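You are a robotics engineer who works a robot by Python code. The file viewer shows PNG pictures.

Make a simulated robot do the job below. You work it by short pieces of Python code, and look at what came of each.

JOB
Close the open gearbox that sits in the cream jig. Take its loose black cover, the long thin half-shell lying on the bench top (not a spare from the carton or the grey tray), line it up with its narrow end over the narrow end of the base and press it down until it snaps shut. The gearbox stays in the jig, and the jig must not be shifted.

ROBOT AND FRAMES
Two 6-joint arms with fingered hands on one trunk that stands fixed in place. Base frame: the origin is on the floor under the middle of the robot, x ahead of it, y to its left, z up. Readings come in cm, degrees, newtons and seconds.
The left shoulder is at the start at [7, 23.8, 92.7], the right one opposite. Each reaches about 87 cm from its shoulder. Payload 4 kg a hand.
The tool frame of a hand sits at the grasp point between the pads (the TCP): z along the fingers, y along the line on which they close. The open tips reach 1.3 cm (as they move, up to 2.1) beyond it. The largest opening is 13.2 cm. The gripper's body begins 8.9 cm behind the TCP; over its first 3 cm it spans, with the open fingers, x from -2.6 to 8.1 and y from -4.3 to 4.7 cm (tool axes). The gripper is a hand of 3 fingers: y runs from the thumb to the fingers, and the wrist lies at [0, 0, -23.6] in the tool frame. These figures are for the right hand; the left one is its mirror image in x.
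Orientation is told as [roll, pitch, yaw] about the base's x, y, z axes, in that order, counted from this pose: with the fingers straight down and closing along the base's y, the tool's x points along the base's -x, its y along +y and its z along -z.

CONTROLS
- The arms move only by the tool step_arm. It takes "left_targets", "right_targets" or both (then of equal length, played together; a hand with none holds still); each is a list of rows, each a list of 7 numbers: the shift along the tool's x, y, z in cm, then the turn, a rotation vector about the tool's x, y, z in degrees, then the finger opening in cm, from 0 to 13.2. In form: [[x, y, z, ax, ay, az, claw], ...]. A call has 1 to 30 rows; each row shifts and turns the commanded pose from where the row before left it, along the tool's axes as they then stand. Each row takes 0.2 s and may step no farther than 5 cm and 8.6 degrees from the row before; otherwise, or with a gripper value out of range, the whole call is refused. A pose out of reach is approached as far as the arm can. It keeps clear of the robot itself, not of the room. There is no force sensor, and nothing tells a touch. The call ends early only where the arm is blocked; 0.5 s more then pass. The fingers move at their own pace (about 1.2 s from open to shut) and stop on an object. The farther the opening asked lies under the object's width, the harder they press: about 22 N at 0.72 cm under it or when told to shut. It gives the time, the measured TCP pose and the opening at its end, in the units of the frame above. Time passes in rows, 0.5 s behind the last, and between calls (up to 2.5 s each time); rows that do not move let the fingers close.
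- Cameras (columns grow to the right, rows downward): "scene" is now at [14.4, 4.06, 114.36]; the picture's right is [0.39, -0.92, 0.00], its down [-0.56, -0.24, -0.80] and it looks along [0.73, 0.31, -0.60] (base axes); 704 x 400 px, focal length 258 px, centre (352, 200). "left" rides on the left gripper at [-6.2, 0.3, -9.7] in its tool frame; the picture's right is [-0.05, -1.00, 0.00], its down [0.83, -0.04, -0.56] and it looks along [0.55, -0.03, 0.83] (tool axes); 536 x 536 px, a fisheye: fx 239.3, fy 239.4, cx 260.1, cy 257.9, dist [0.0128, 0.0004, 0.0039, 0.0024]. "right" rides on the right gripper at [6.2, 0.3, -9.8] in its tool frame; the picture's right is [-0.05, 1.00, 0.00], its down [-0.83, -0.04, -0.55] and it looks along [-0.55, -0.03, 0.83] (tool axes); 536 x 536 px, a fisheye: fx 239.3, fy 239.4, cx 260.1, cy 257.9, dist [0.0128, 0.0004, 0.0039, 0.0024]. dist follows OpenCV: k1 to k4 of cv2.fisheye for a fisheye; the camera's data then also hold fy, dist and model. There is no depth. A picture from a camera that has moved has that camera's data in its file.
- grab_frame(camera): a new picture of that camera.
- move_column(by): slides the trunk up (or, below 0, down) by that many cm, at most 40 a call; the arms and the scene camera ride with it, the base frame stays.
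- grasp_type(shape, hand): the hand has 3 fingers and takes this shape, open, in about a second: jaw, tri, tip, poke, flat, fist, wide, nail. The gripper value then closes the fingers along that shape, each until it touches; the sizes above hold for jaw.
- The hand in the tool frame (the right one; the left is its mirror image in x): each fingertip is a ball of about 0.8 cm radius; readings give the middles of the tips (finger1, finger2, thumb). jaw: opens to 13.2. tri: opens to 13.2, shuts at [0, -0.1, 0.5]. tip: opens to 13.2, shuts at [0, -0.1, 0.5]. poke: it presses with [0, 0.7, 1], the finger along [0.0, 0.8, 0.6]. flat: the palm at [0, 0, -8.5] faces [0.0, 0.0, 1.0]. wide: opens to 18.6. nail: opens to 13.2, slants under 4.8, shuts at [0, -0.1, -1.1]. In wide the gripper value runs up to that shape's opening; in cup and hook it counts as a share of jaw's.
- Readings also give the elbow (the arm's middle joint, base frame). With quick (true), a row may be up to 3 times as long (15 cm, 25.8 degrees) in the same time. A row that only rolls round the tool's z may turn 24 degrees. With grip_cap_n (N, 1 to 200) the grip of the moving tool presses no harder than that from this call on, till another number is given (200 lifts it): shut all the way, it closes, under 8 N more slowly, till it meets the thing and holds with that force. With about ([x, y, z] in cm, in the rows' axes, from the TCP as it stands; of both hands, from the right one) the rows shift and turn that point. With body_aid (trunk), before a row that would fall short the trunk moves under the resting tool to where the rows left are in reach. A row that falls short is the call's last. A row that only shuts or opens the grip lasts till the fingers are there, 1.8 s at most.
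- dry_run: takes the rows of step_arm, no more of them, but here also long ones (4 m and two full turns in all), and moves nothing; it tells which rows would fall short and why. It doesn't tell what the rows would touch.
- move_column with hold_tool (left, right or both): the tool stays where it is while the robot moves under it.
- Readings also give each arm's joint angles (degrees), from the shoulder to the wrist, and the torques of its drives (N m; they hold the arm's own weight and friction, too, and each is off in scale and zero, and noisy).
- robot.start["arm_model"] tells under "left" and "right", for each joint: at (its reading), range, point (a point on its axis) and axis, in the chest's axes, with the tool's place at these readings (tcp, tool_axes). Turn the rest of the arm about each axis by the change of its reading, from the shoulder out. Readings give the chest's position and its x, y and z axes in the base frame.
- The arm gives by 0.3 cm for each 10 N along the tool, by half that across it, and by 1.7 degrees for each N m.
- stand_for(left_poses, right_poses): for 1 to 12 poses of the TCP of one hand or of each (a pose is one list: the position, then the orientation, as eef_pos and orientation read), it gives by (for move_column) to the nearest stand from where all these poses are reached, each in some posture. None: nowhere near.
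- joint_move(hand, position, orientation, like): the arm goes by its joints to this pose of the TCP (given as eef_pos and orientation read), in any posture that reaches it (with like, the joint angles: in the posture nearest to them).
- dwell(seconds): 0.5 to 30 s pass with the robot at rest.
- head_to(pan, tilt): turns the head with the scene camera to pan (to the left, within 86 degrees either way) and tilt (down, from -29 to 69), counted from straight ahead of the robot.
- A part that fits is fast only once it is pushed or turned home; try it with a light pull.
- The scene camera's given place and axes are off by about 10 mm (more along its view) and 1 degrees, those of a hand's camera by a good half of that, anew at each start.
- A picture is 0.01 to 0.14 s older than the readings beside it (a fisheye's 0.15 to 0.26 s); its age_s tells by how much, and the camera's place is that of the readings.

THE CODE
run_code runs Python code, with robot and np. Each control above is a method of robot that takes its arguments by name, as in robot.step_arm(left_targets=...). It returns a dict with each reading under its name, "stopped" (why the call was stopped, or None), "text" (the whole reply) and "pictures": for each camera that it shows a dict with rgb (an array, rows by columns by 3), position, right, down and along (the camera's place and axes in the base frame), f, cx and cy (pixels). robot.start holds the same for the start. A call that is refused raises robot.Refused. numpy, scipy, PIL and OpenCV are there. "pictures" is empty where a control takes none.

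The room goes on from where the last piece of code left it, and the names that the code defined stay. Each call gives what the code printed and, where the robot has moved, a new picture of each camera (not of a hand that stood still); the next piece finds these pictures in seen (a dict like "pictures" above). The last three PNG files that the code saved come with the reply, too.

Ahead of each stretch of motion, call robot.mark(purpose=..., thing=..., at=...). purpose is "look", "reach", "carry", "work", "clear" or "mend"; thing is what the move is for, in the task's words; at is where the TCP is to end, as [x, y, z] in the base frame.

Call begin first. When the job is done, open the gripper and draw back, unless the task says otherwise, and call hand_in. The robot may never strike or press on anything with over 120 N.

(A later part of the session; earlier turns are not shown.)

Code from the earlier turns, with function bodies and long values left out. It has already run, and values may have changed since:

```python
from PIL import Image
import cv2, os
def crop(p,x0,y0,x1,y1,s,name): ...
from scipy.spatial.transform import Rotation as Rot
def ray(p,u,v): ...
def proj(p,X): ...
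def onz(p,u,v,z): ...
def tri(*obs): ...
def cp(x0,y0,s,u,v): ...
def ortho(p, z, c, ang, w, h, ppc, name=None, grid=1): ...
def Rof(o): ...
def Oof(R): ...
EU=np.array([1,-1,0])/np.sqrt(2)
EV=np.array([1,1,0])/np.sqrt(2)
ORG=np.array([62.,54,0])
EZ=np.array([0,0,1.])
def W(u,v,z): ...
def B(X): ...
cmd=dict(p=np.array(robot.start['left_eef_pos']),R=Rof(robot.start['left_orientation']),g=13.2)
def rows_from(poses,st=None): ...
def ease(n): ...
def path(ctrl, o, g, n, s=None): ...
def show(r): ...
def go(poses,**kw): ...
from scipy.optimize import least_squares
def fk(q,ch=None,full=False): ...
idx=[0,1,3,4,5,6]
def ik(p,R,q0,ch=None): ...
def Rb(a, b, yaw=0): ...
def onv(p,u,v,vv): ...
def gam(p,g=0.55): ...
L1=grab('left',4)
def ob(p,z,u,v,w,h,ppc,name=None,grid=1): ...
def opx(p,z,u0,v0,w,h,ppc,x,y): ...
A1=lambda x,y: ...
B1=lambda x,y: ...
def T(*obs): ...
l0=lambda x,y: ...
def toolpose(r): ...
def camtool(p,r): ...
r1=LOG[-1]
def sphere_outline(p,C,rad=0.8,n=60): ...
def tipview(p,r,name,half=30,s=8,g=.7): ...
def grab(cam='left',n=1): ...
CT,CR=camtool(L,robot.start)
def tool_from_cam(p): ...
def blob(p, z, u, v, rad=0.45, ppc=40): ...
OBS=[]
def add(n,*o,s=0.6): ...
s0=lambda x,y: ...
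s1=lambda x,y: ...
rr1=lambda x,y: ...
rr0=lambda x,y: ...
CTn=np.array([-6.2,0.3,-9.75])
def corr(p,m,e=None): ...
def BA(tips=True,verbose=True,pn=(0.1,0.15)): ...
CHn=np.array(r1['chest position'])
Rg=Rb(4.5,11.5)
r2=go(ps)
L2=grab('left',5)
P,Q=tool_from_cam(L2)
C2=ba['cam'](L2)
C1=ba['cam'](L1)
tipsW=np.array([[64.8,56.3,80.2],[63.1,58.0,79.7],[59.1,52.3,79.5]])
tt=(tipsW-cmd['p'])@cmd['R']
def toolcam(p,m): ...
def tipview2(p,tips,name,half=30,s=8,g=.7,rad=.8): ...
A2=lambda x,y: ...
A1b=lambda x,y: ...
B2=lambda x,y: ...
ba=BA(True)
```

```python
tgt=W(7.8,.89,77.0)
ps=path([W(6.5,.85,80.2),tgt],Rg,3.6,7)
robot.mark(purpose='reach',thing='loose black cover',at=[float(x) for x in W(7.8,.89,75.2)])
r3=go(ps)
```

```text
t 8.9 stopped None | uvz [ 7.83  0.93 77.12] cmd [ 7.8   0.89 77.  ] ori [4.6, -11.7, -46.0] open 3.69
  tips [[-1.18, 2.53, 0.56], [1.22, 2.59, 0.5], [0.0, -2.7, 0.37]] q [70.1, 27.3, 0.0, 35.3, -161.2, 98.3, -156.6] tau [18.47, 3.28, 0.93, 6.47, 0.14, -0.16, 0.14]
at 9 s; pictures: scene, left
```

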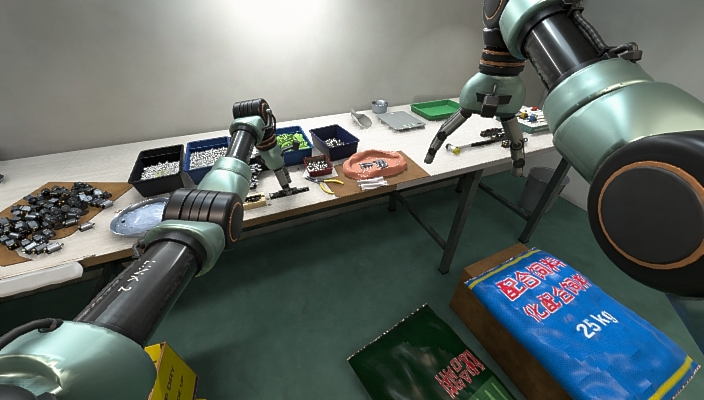

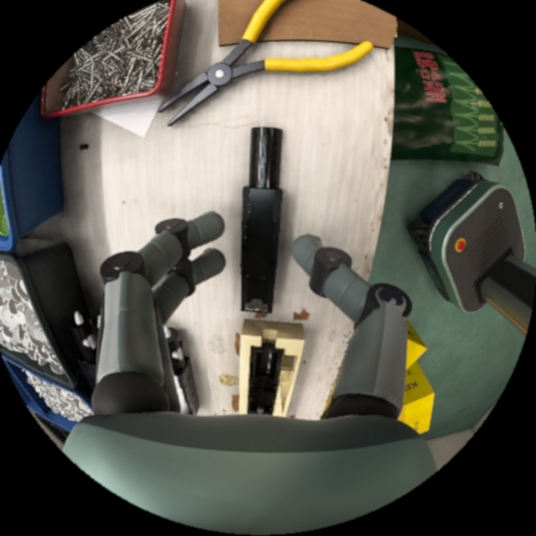

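```python
L3=grab('left',5); R3=grab('right',5); S3=grab('scene',5)
P,Q=tool_from_cam(L3); print(B(P),Oof(Q))
C3=ba['cam'](L3)
ob(gam(C3,.6),74.95,8.5,0.9,18,8,75,'a.png')
tipview2(L3,r3['left_fingertips'],'b.png')
P,Q=toolpose(r3); tw=P+np.array(r3['left_fingertips'])@Q.T; print(B(tw))
def overlay(p,pts,box,s,name=None,g=.7):
    x0,y0,x1,y1=box; im=np.array(Image.fromarray(gam(p,g)['rgb']).crop(box).resize(((x1-x0)*s,(y1-y0)*s),Image.BICUBIC))
    for u,v in pts: cv2.circle(im,(int((u-x0+.5)*s),int((v-y0+.5)*s)),1,(255,0,0),-1)
    if name: Image.fromarray(im).save(name)
    return im
cr=ba['cam'](R3); cs=ba['cam'](S3)
a=overlay(R3,np.vstack([sphere_outline(cr,t,n=24) for t in tw]),(466,180,526,240),12)
b=overlay(S3,np.vstack([sphere_outline(cs,t,n=24) for t in tw]),(258,150,318,210),12)
Image.fromarray(np.hstack([a,b])).save('c.png')
```

```text
[ 8.02  0.89 76.81] [  4.6  -11.79 -45.91]
[-1.18, 2.53, 0.56] [209.55 224.66] 180 195
[1.22, 2.59, 0.5] [210.91 262.85] 181 233
[0.0, -2.7, 0.37] [306.54 250.22] 277 220
[[ 9.1   3.47 77.01]
 [ 6.74  3.57 76.59]
 [ 7.9  -1.74 76.55]]
at 9 s; pictures: a.png, b.png, c.png
```

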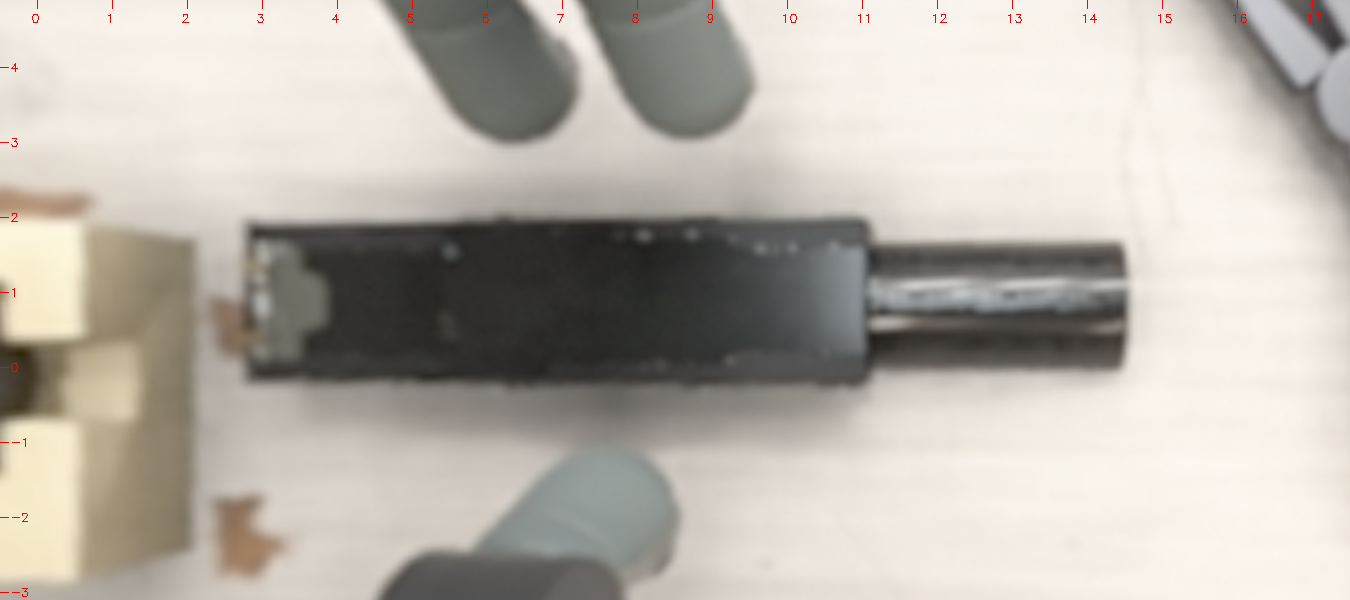

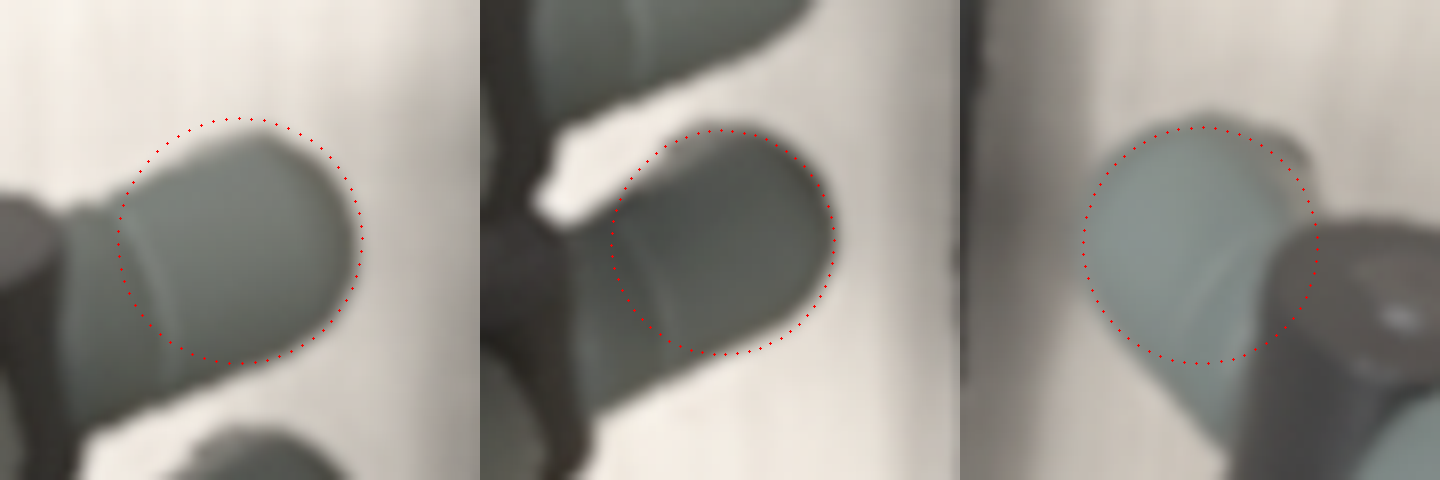

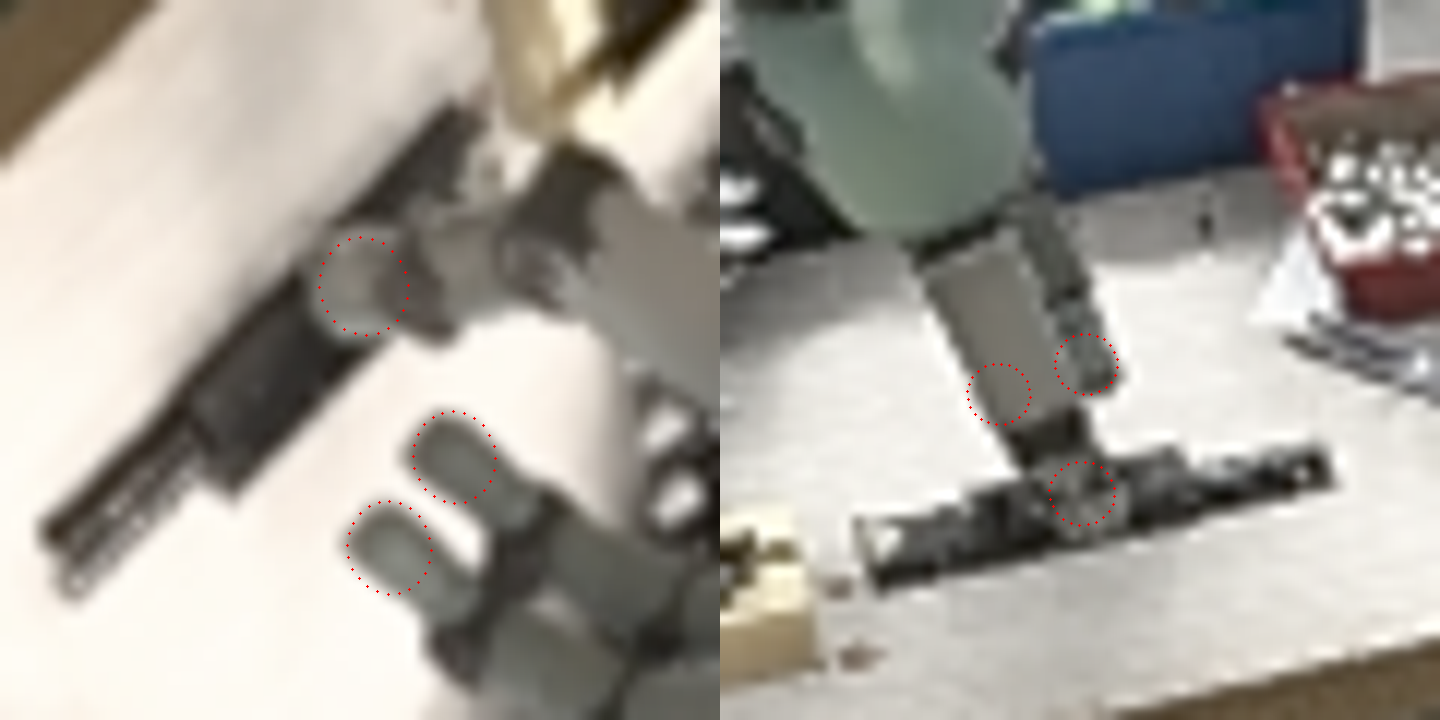

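```python
tgt=W(7.8,.88,75.15)
r4=go(path([tgt],Rg,3.3,4))
def jacz(q):
    P,Q,pts=fk(q,CHn,True); J=[]
    for i in idx:
        d=np.array(q,float); d[i]+=0.01; J.append((fk(d,CHn)[0]-P)/np.radians(.01)/100)
    return np.array(J)
print(jacz(r4['left_joint angles']))
print(r3['chest position'],r4['chest position'],B(fk(r3['left_joint angles'],np.array(r3['chest position']))[0]),B(fk(r4['left_joint angles'],np.array(r4['chest position']))[0]))
```

```text
t 10.2 stopped None | uvz [ 7.82  0.88 75.67] cmd [ 7.8   0.88 75.15] ori [4.6, -11.8, -46.0] open 3.46
  tips [[-1.21, 2.41, 0.45], [1.16, 2.55, 0.57], [0.0, -2.39, 0.31]] q [69.2, 27.3, 0.0, 34.1, -160.8, 96.3, -156.9] tau [14.72, 3.26, 0.88, 3.79, -0.28, -0.14, 0.05]
[[ 0.25  0.    0.61]
 [-0.24  0.66  0.09]
 [ 0.17  0.02  0.34]
 [ 0.08 -0.22  0.04]
 [-0.22 -0.09 -0.04]
 [ 0.    0.    0.  ]]
[0.47, 0.17, 100.67] [0.27, 0.02, 100.84] [ 7.92  0.8  77.3 ] [ 7.86  0.68 75.96]
at 10 s; pictures: scene, left
```

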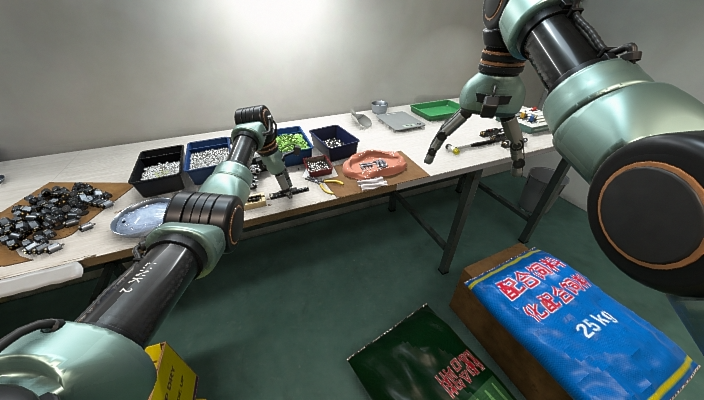

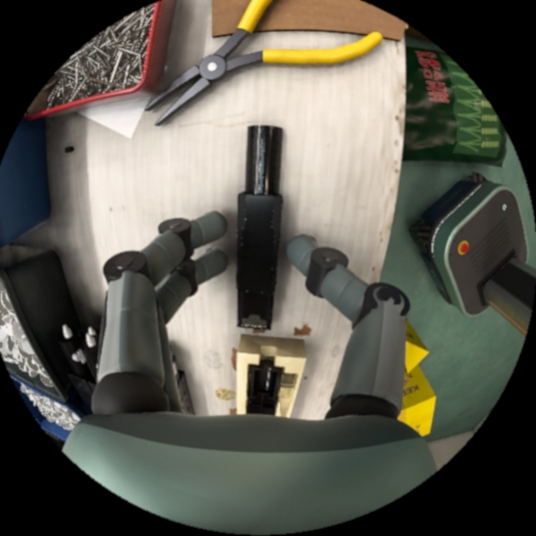

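```python
L4=grab('left',3)
p=W(7.8,.88,75.5)
r5=go([(p,Rg,3.0),(p,Rg,0.)],grip_cap_n=10)
```

```text
t 11.3 stopped None | uvz [ 7.88  0.85 75.57] cmd [ 7.8   0.88 75.5 ] ori [4.7, -11.9, -46.0] open 2.45
  tips [[-1.14, 1.83, 0.46], [1.2, 1.75, 0.53], [-0.05, -1.75, 0.33]] q [68.7, 27.3, 0.0, 35.0, -160.7, 96.6, -156.7] tau [17.52, 3.78, 0.9, 5.73, 0.09, 0.07, 0.14]
at 11 s; pictures: scene, left
```

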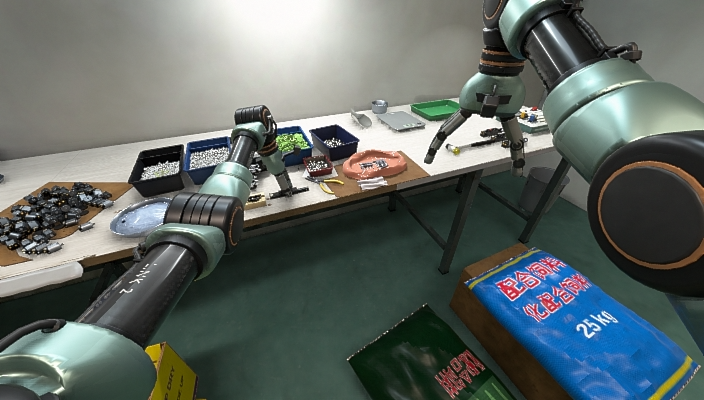

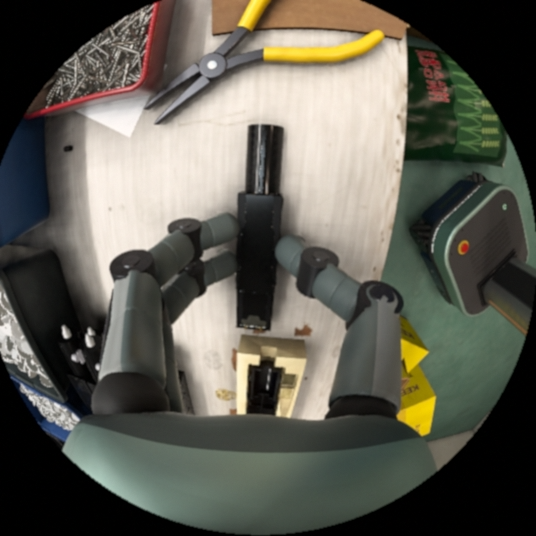

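```python
L5=grab('left',5); C5=ba['cam'](L5)
ob(gam(C5,.6),74.95,8.5,0.9,18,8,75,'a.png')
Pg=cmd['p'].copy()
covc=W(8.47,0.87,73.81); basec=W(-6.40,-0.095,76.0); dyaw=-0.85
Rz=Rot.from_rotvec(EZ*dyaw,degrees=True).as_matrix()
Pseat=basec+Rz@(Pg-covc); Rs=Rz@Rg; print(B(Pseat))
hover=Pseat+EZ*1.0
ps=path([Pg+EZ*6,Pg+EZ*4.5-EU*1,hover+EZ*1.8+EU*3,hover+EZ*1.5,hover],Rs,0.,13)
for p,_,_ in ps: print(B(p), 'cover left end u, bottom z',(B(p)-B(Pg)+[2.3,0,73.81])[[0,2]])
```

```text
[-7.07 -0.08 77.69]
[ 7.79  0.88 76.18] cover left end u, bottom z [ 2.29 74.49]
[ 7.73  0.88 77.19] cover left end u, bottom z [ 2.23 75.5 ]
[ 7.41  0.86 78.47] cover left end u, bottom z [ 1.91 76.78]
[ 6.29  0.78 79.56] cover left end u, bottom z [ 0.79 77.87]
[ 4.57  0.66 80.03] cover left end u, bottom z [-0.93 78.34]
[ 2.66  0.52 80.2 ] cover left end u, bottom z [-2.84 78.51]
[ 0.71  0.38 80.24] cover left end u, bottom z [-4.79 78.55]
[-1.2   0.25 80.2 ] cover left end u, bottom z [-6.7  78.51]
[-2.99  0.13 80.1 ] cover left end u, bottom z [-8.49 78.41]
[-4.57  0.04 79.95] cover left end u, bottom z [-10.07  78.26]
[-5.87 -0.03 79.7 ] cover left end u, bottom z [-11.37  78.01]
[-6.79 -0.07 79.28] cover left end u, bottom z [-12.29  77.59]
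[-7.07 -0.08 78.69] cover left end u, bottom z [-12.57  77.  ]
at 11 s; pictures: a.png
```

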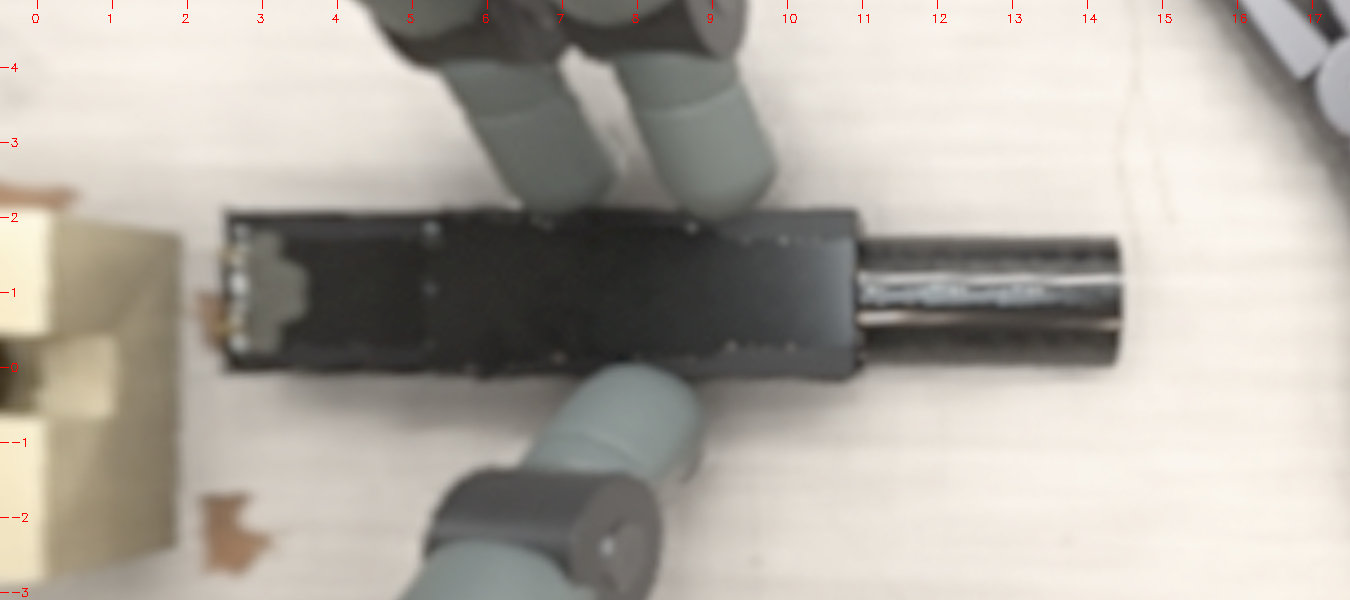

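```python
dyaw=-0.45
Rz=Rot.from_rotvec(EZ*dyaw,degrees=True).as_matrix()
Pseat=basec+Rz@(Pg-covc); Rs=Rz@Rg; hover=Pseat+EZ*1.0
ps=path([Pg+EZ*6,Pg+EZ*4.5-EU*1,hover+EZ*1.8+EU*3,hover+EZ*1.5,hover],Rs,0.,13)
robot.mark(purpose='carry',thing='loose black cover',at=[float(x) for x in Pseat])
r6=go(ps)
```

```text
t 14.4 stopped None | uvz [-7.11 -0.01 78.65] cmd [-7.07 -0.08 78.69] ori [4.1, -11.6, -46.4] open 2.17
  tips [[-1.21, 1.54, 0.39], [1.2, 1.75, 0.53], [-0.03, -1.67, 0.31]] q [53.0, 46.7, 0.0, 58.0, -140.3, 109.1, -157.7] tau [13.42, 8.34, 0.94, 5.38, 0.27, -0.1, 0.17]
at 14 s; pictures: scene, left
```

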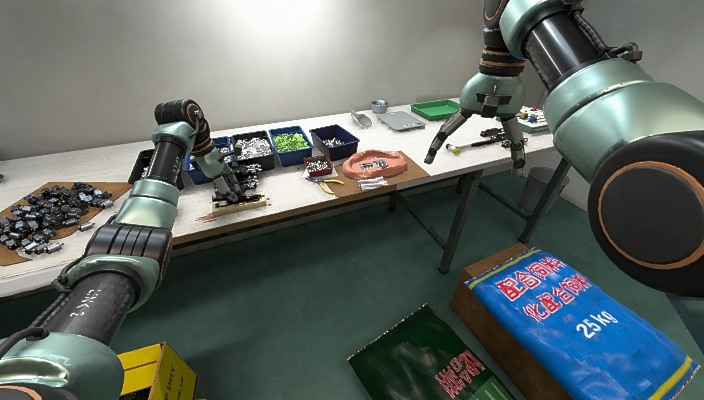

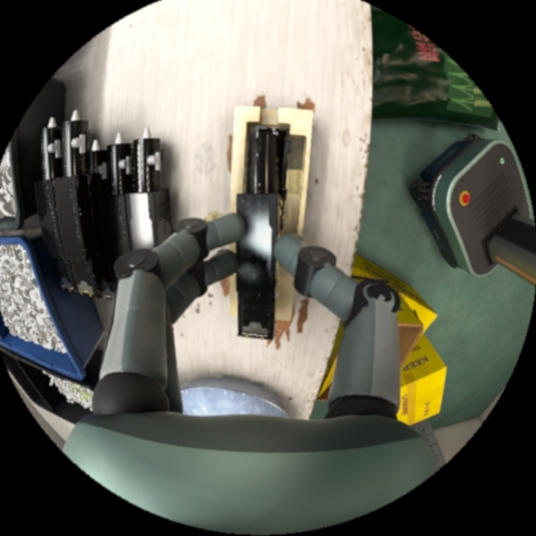

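```python
L6=grab('left',5); R6=grab('right',5); S6=grab('scene',5); C6=ba['cam'](L6)
box=(205,95,325,355)
a=overlay(L5,[],box,5,g=.55); b=overlay(L6,[],box,5,g=.55)
Image.fromarray(np.hstack([a,b])).save('a.png')
overlay(S6,[],(200,175,280,225),14,'b.png')
overlay(R6,[],(486,140,536,210),14,'c.png')
```

```text
at 14 s; pictures: a.png, b.png, c.png
```

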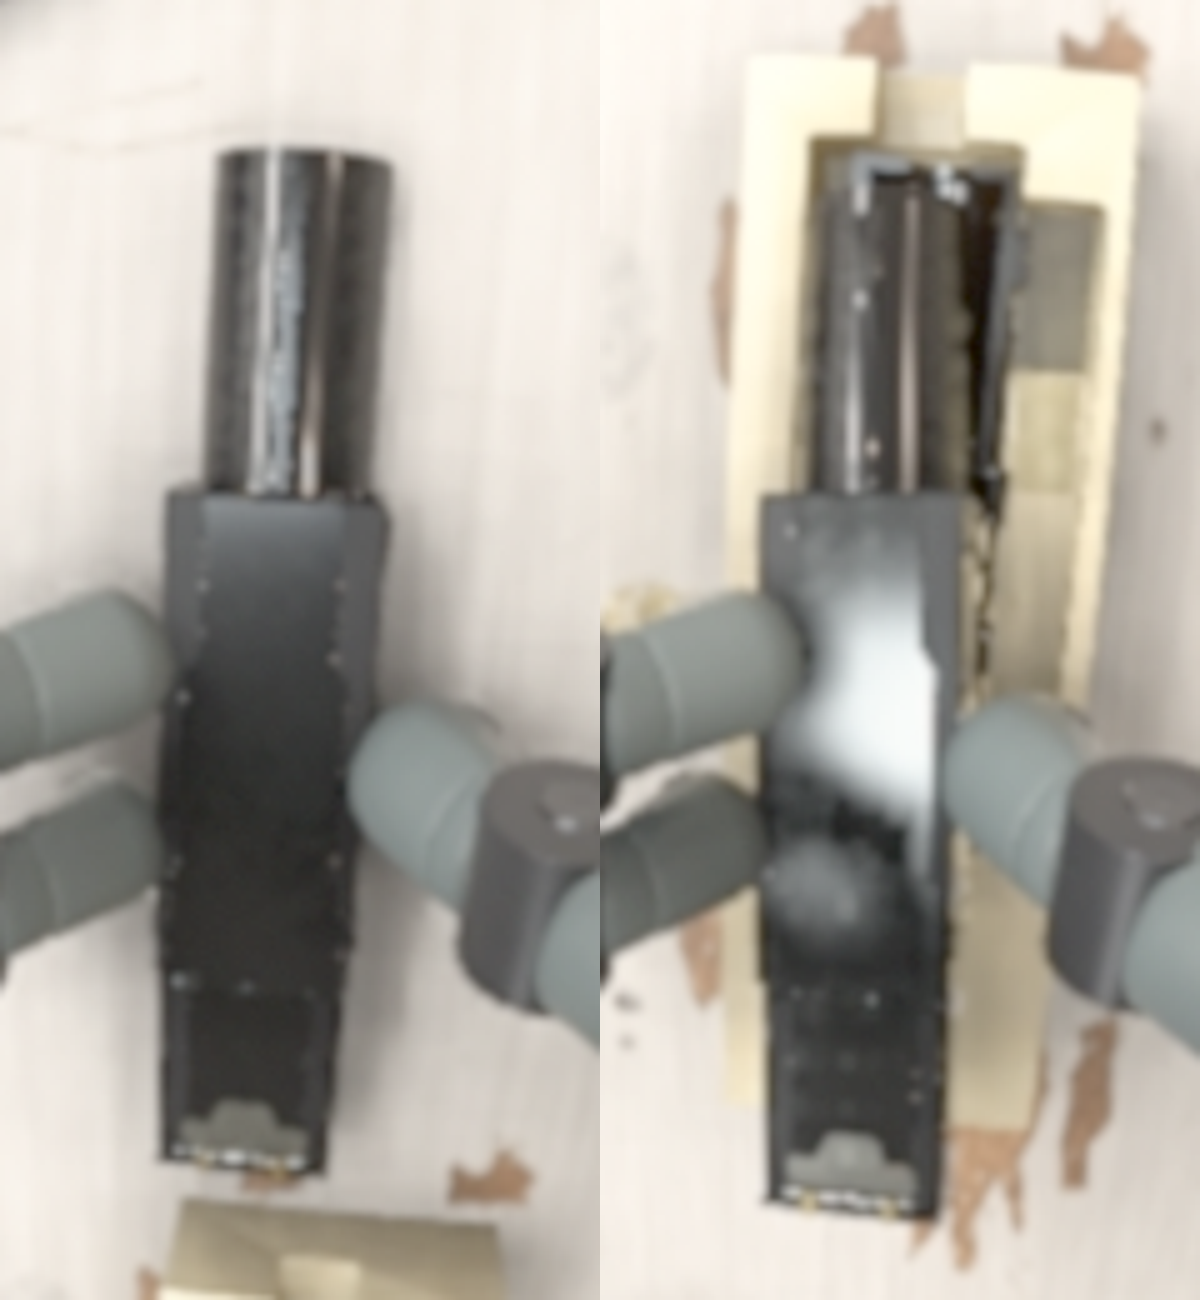

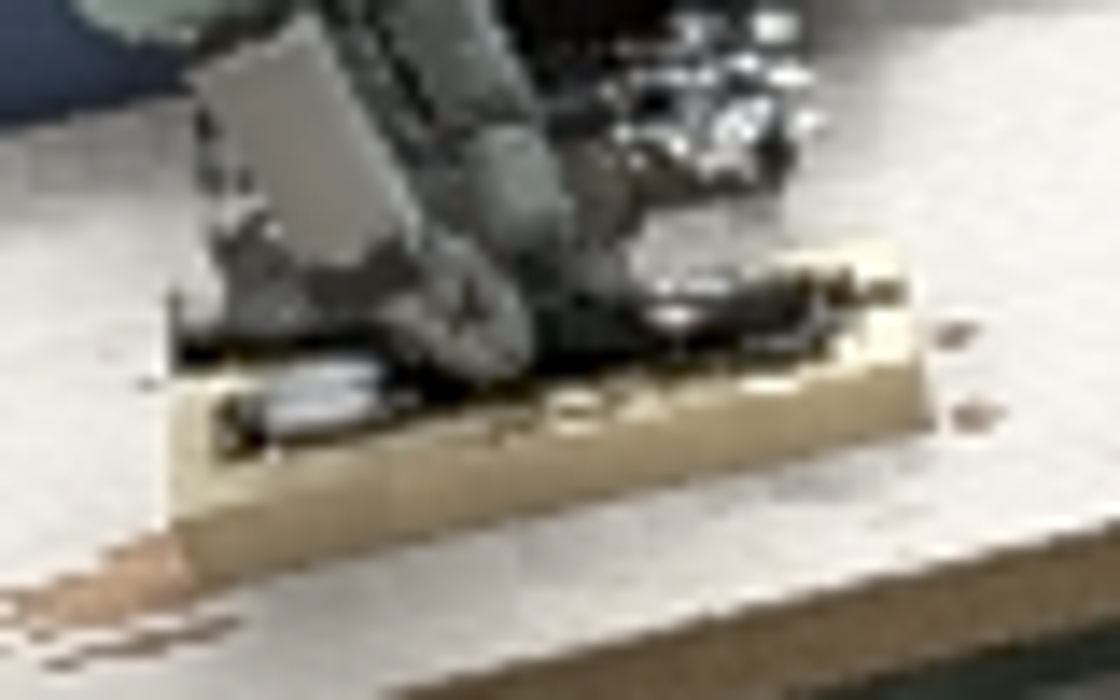

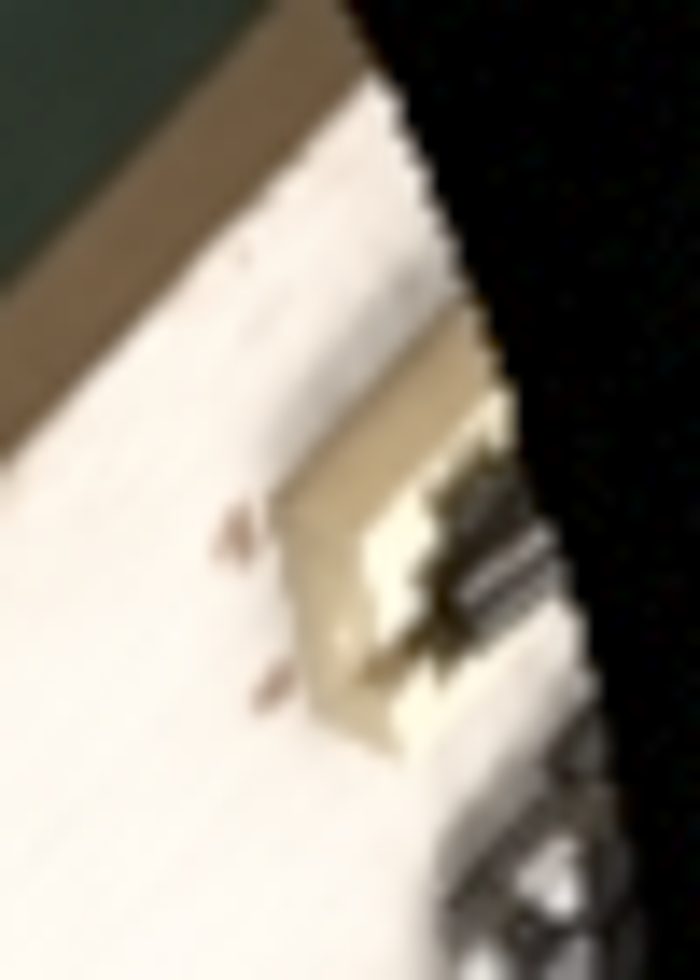

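```python
Lr=grab('left',6); print('change since last look',np.abs(cv2.GaussianBlur(Lr['rgb'].astype(float)-L6['rgb'],(0,0),1.5))[120:345,235:290].max())
a=overlay(L5,[],(225,112,305,212),9,g=.5); b=overlay(Lr,[],(225,112,305,212),9,g=.5)
Image.fromarray(np.hstack([a,b])).save('a.png')
a=overlay(L5,[],(225,270,295,350),10,g=.5); b=overlay(Lr,[],(225,270,295,350),10,g=.5)
Image.fromarray(np.hstack([a,b])).save('b.png')
```

```text
change since last look 2.2995556800591332
at 14 s; pictures: a.png, b.png
```

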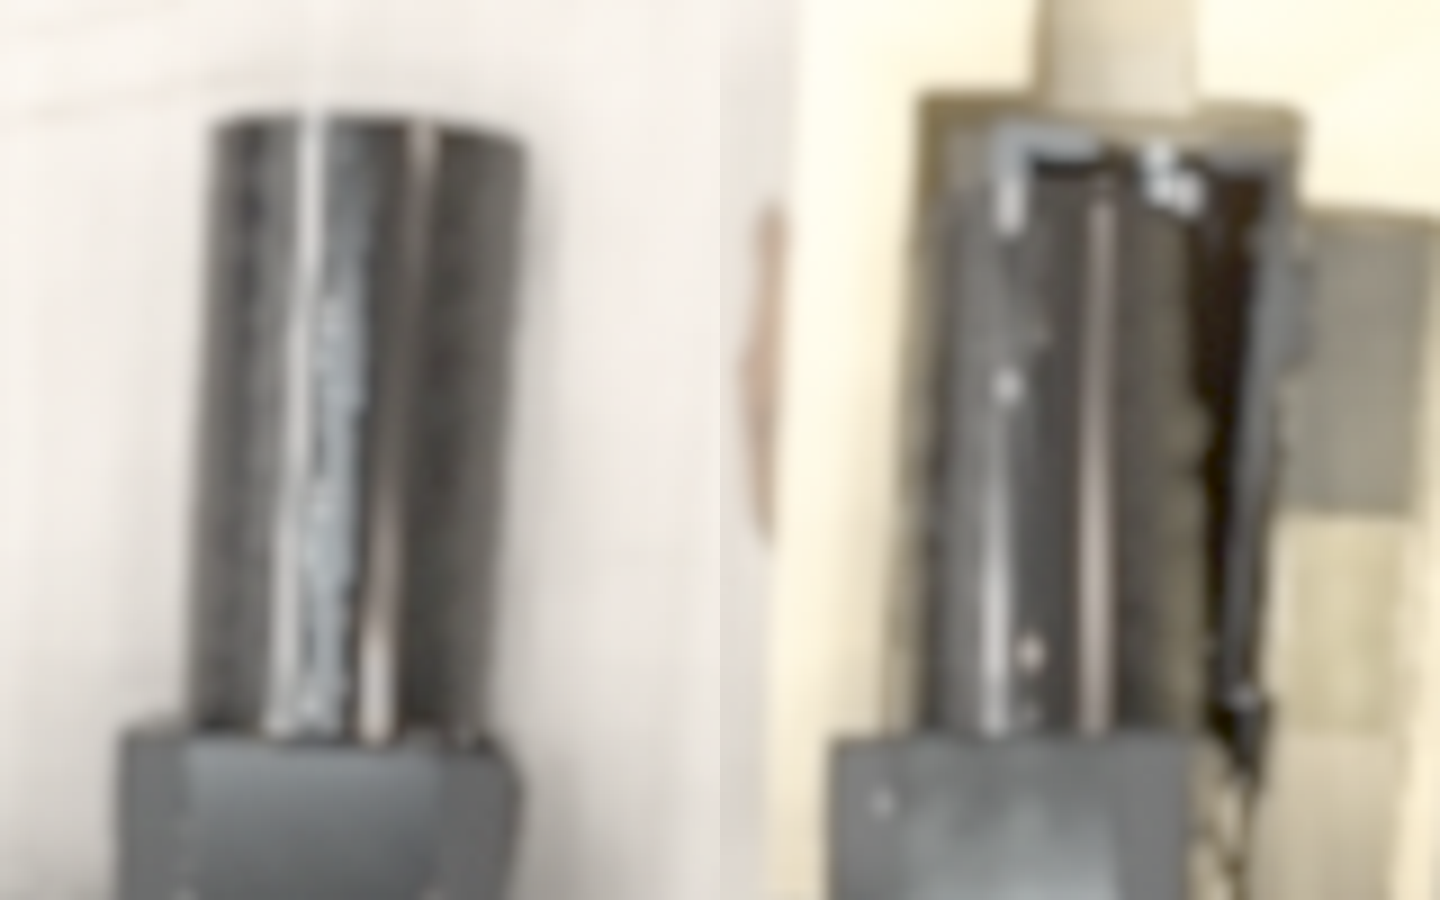

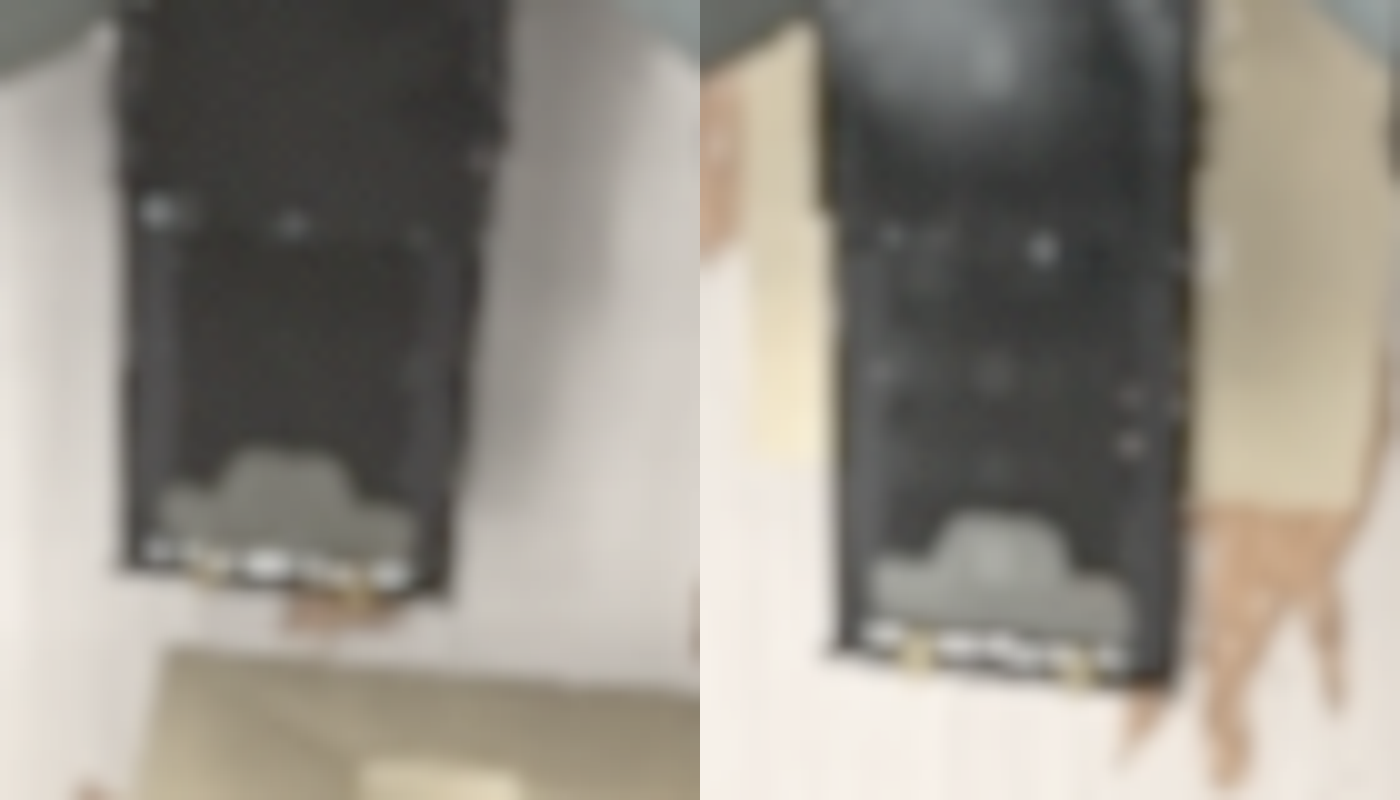

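```python
B3=lambda x,y: opx(C3,74.95,8.5,.9,18,8,75,x,y)
OBS[:]=[o for o in OBS if not (o[0] in('Cfar','Cnear'))]
add('Cwhite',(L3,B3(329,300))); add('Cpin1',(L3,B3(250,265))); add('Cpin2',(L3,B3(252,335)))
add('Cfar',(L3,B3(868,220)),(L2,B2(867,181)),(L1,B1(752,151))); add('Cnear',(L3,B3(866,383)),(L2,B2(867,352)),(L1,B1(750,297)))
add('CwF',(L3,B3(247,222)),(L2,B2(212,184)),(L1,B1(168,155))); add('CwN',(L3,B3(247,381)),(L2,B2(212,354)),(L1,B1(170,297)))
add('Capex',(L3,B3(1128,305)),(L2,B2(1130,272)),(L1,B1(978,228)))
add('TcovNR',(L3,B3(1122,368)))
add('JFR',(L3,B3(87,222))); add('JNR',(L3,B3(78,581))); add('Tst',(L3,B3(243,535)))
c6=lambda x,y: cp(205,95,5,x-600,y)
add('JFR',(L6,c6(748,55)),s=.4); add('JNR',(L6,c6(1141,80)),s=.4); add('JpFR',(L6,cp(225,112,9,919-720,90)),s=.3); add('JpNR',(L6,cp(225,112,9,1305-720,110)),s=.3)
add('Jnotch',(L6,c6(1106,206)),s=.4); add('JNL',(L6,cp(225,270,10,1355-700,512)),s=.5); add('JFL',(L6,cp(225,270,10,755-700,458)),s=.7); add('Tst',(L6,c6(1108,52)))
for k in ('s4','s5','s6'):
    u,v,z=B(ba['X']['T'+k]); add('T'+k,(L6,blob(C6,z,u,v,rad=.4)),s=0.3)
add('Bend',(L6,cp(225,112,9,1145-720,133)),s=.6)
ba=BA(True)
C1,C2,C3,C6=[ba['cam'](p) for p in (L1,L2,L3,L6)]
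```

```text
cost 35.8 table 73.64 +- 0.17 jig 75.59 {'left': array([ 0.22, -0.  , -0.91, -0.32, -0.34, -0.21]), 'right': array([ 0.02, -0.07, -0.3 ,  0.17,  0.11,  0.07]), 'scene': array([-0.12,  0.16,  0.3 , -0.34,  0.17,  0.21])}
[[ 0.01  0.04 -0.02  0.04 -0.01  0.01]
 [-0.06  0.05  0.19  0.   -0.07  0.02]
 [ 0.    0.01  0.   -0.04  0.03  0.01]
 [-0.01 -0.01 -0.    0.02 -0.02  0.  ]
 [ 0.01  0.01 -0.02  0.01  0.05  0.05]
 [-0.01 -0.02  0.01  0.02 -0.03 -0.03]
 [ 0.07 -0.09 -0.01 -0.03 -0.03 -0.01]
 [ 0.    0.08 -0.13 -0.06  0.02 -0.03]
 [-0.03 -0.06  0.01 -0.01  0.01 -0.07]]
Bend [-0.31 -0.26 75.75] [0.4, 0.7, 2.1]
Bh1 [-8.03  0.58 74.71] [0.3, 0.3]
Bh2 [-7.   -0.55 74.73] [0.0, 0.0]
Capex [14.58  0.87 74.51] [0.0, 0.2, 0.2]
Cfar [11.    2.02 74.76] [0.2, 0.4, 0.2]
Cnear [10.98 -0.21 74.78] [0.1, 0.2, 0.3]
Cpin1 [ 2.41  1.43 74.58] [0.1, 0.1, 0.3]
Cpin2 [ 2.42  0.4  74.54] [0.3, 0.1, 0.5]
CwF [ 2.32  2.01 74.48] [0.2, 0.7, 0.8]
CwN [ 2.34 -0.22 74.49] [0.3, 0.7, 0.6]
Cwhite [ 3.52  0.9  74.61] [0.3, 0.4, 0.4]
JFL [-13.6    2.07  75.59] [0.2, 0.4, 0.7, 0.4, 0.1, 0.6]
JFR [ 0.99  1.91 75.59] [0.3, 0.5, 0.2, 0.5, 0.3, 0.8, 0.3]
JNL [-13.65  -2.57  75.6 ] [0.3, 0.5, 0.5, 0.3, 0.1, 0.2]
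JNR [ 0.91 -2.76 75.59] [0.7, 0.3, 0.2, 0.3, 0.5, 0.1, 0.4]
Jnotch [-0.73 -2.37 75.59] [0.7, 0.1, 0.6]
JpFL [-12.85   1.26  75.6 ] [0.2, 0.4, 0.4]
JpFR [-0.05  1.11 75.59] [0.4, 0.1, 0.1]
JpNL [-12.88  -1.22  75.6 ] [0.2, 0.2, 0.4]
JpNR [-0.08 -1.41 75.6 ] [0.2, 0.1, 0.1]
Mdot [-9.89 -0.05 76.15] [0.1, 0.1]
TcovNL [ 2.38 -0.19 73.65] [0.8, 0.8, 0.4, 0.8, 0.8]
TcovNR [14.64 -0.01 73.64] [0.6, 0.3, 0.1, 0.7, 0.5, 0.3, 0.1]
Ts1 [-18.06   7.31  73.64] [0.0, 0.0, 0.1]
Ts2 [-15.7    6.81  73.64] [0.0, 0.1, 0.1]
Ts3 [-14.84   5.36  73.64] [0.1, 0.0, 0.1]
Ts4 [-13.96   4.13  73.64] [0.1, 0.1, 0.1, 0.1]
Ts5 [-13.15   4.12  73.64] [0.2, 0.2, 0.0, 0.3]
Ts6 [-3.53 -3.54 73.64] [0.3, 0.1, 0.2, 0.1]
Ts7 [-16.03  -6.14  73.64] [0.2, 0.2]
Tst [ 1.68 -2.5  73.64] [0.6, 0.3, 0.3, 0.0, 0.5, 0.2, 0.8]
at 14 s; pictures: none, as the robot has not moved
```

```python
Xb={k:B(v) for k,v in ba['X'].items()}; z0=ba['zt']; cc=np.array([8.47,0.895,z0])
MOD={k:Xb[k]-cc for k in ('CwF','CwN','Cpin1','Cpin2','Cwhite','Cfar','Cnear','Capex')}
MOD['nN']=np.array([6.14,-.89,0]); MOD['nF']=np.array([6.14,.87,0])
MB=np.stack([EU,EV,EZ],1)
def cov_world(x,pts): return ORG+(x[:3]+np.atleast_2d(pts)@Rot.from_euler('xyz',x[3:],degrees=True).as_matrix().T)@MB.T
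def pnp(obs,x0,prior=None):
    def f(x):
        r=[(proj(c,cov_world(x,MOD[k]))[0]-np.array(px))/s for c,k,px,s in obs]
        if prior: r.append(prior(x))
        return np.concatenate(r)
    s=least_squares(f,x0); cov=np.linalg.inv(s.jac.T@s.jac)
    print('centre uvz, roll pitch yaw',s.x,'+-',np.sqrt(np.diag(cov)),'res',np.abs(s.fun).max().round(1)); return s.x
e=lambda x,y: cp(225,270,10,x,y); n_=lambda x,y: cp(225,112,9,x,y)
C5=ba['cam'](L5)
o5=[(C5,'CwF',e(117,573),.5),(C5,'CwN',e(453,603),.5),(C5,'Cpin1',e(207,568),.5),(C5,'Cpin2',e(355,585),.5),(C5,'Cwhite',e(287,448),.5),(C5,'Cfar',n_(118,733),.5),(C5,'Cnear',n_(522,762),.5),(C5,'Capex',n_(365,112),1),(C5,'nF',n_(213,125),.7),(C5,'nN',n_(528,145),.7)]
x5=pnp(o5,np.r_[cc,0,0,0])
o6=[(C6,'CwF',e(127,655),.5),(C6,'CwN',e(480,695),.5),(C6,'Cpin1',e(220,657),.5),(C6,'Cpin2',e(378,673),.5),(C6,'Cwhite',e(303,510),.5),(C6,'Cfar',n_(110,738),.5),(C6,'Cnear',n_(472,738),.5),(C6,'Capex',n_(340,178),2),(C6,'nF',n_(215,200),1.5),(C6,'nN',n_(470,205),1.5)]
x6=pnp(o6,np.r_[-6.4,0,77,0,0,0])
def cover_lines():
    Ls=[]; w=1.115
    def seg(a,b,n=25): Ls.append(np.linspace(a,b,n))
    for s in (-1,1):
        seg([-6.14,s*w,0],[2.52,s*w,0]); seg([-6.14,s*w,.85],[-3.2,s*w,.85]); seg([-3.2,s*w,1.13],[2.52,s*w,1.13]); seg([2.52,s*.88,0],[6.14,s*.88,0]); seg([2.52,s*w,0],[2.52,s*w,1.13],6); seg([-6.14,s*w,0],[-6.14,s*w,.85],6)
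    seg([2.52,-w,1.13],[2.52,w,1.13],10); seg([-6.14,-w,.85],[-6.14,w,.85],10)
    t=np.linspace(0,np.pi,14); Ls.append(np.stack([6.14+0*t,.88*np.cos(t),.88*np.sin(t)],1))
    return np.vstack(Ls)
CL=cover_lines()
a=overlay(L5,proj(C5,cov_world(x5,CL)),box,5,g=.55); b=overlay(Lr,proj(C6,cov_world(x6,CL)),box,5,g=.55)
Image.fromarray(np.hstack([a,b])).save('a.png')
overlay(S6,proj(ba['cam'](S6) if False else corr(S6,ba['m']['scene']),cov_world(x6,CL)),(200,175,280,225),14,'b.png')
overlay(R6,proj(corr(R6,ba['m']['right']),cov_world(x6,CL)),(486,140,536,210),14,'c.png')
for k,p in dict(wideF=[-6.14,1.11,0],wideN=[-6.14,-1.11,0],narF=[6.14,.88,0],narN=[6.14,-.88,0]).items(): print(k,B(cov_world(x6,p)))
```

```text
centre uvz, roll pitch yaw [ 8.39  1.   73.84  0.55 -0.94 -0.46] +- [0.01 0.02 0.05 1.24 0.43 0.13] res 1.5
centre uvz, roll pitch yaw [-6.9  -0.04 76.78 -6.99 10.68  1.9 ] +- [0.02 0.03 0.07 1.57 0.76 0.15] res 1.3
wideF [[-12.99   0.86  77.79]]
wideN [[-12.87  -1.34  78.05]]
narF [[-0.92  1.03 75.54]]
narN [[-0.82 -0.71 75.75]]
at 14 s; pictures: a.png, b.png, c.png
```

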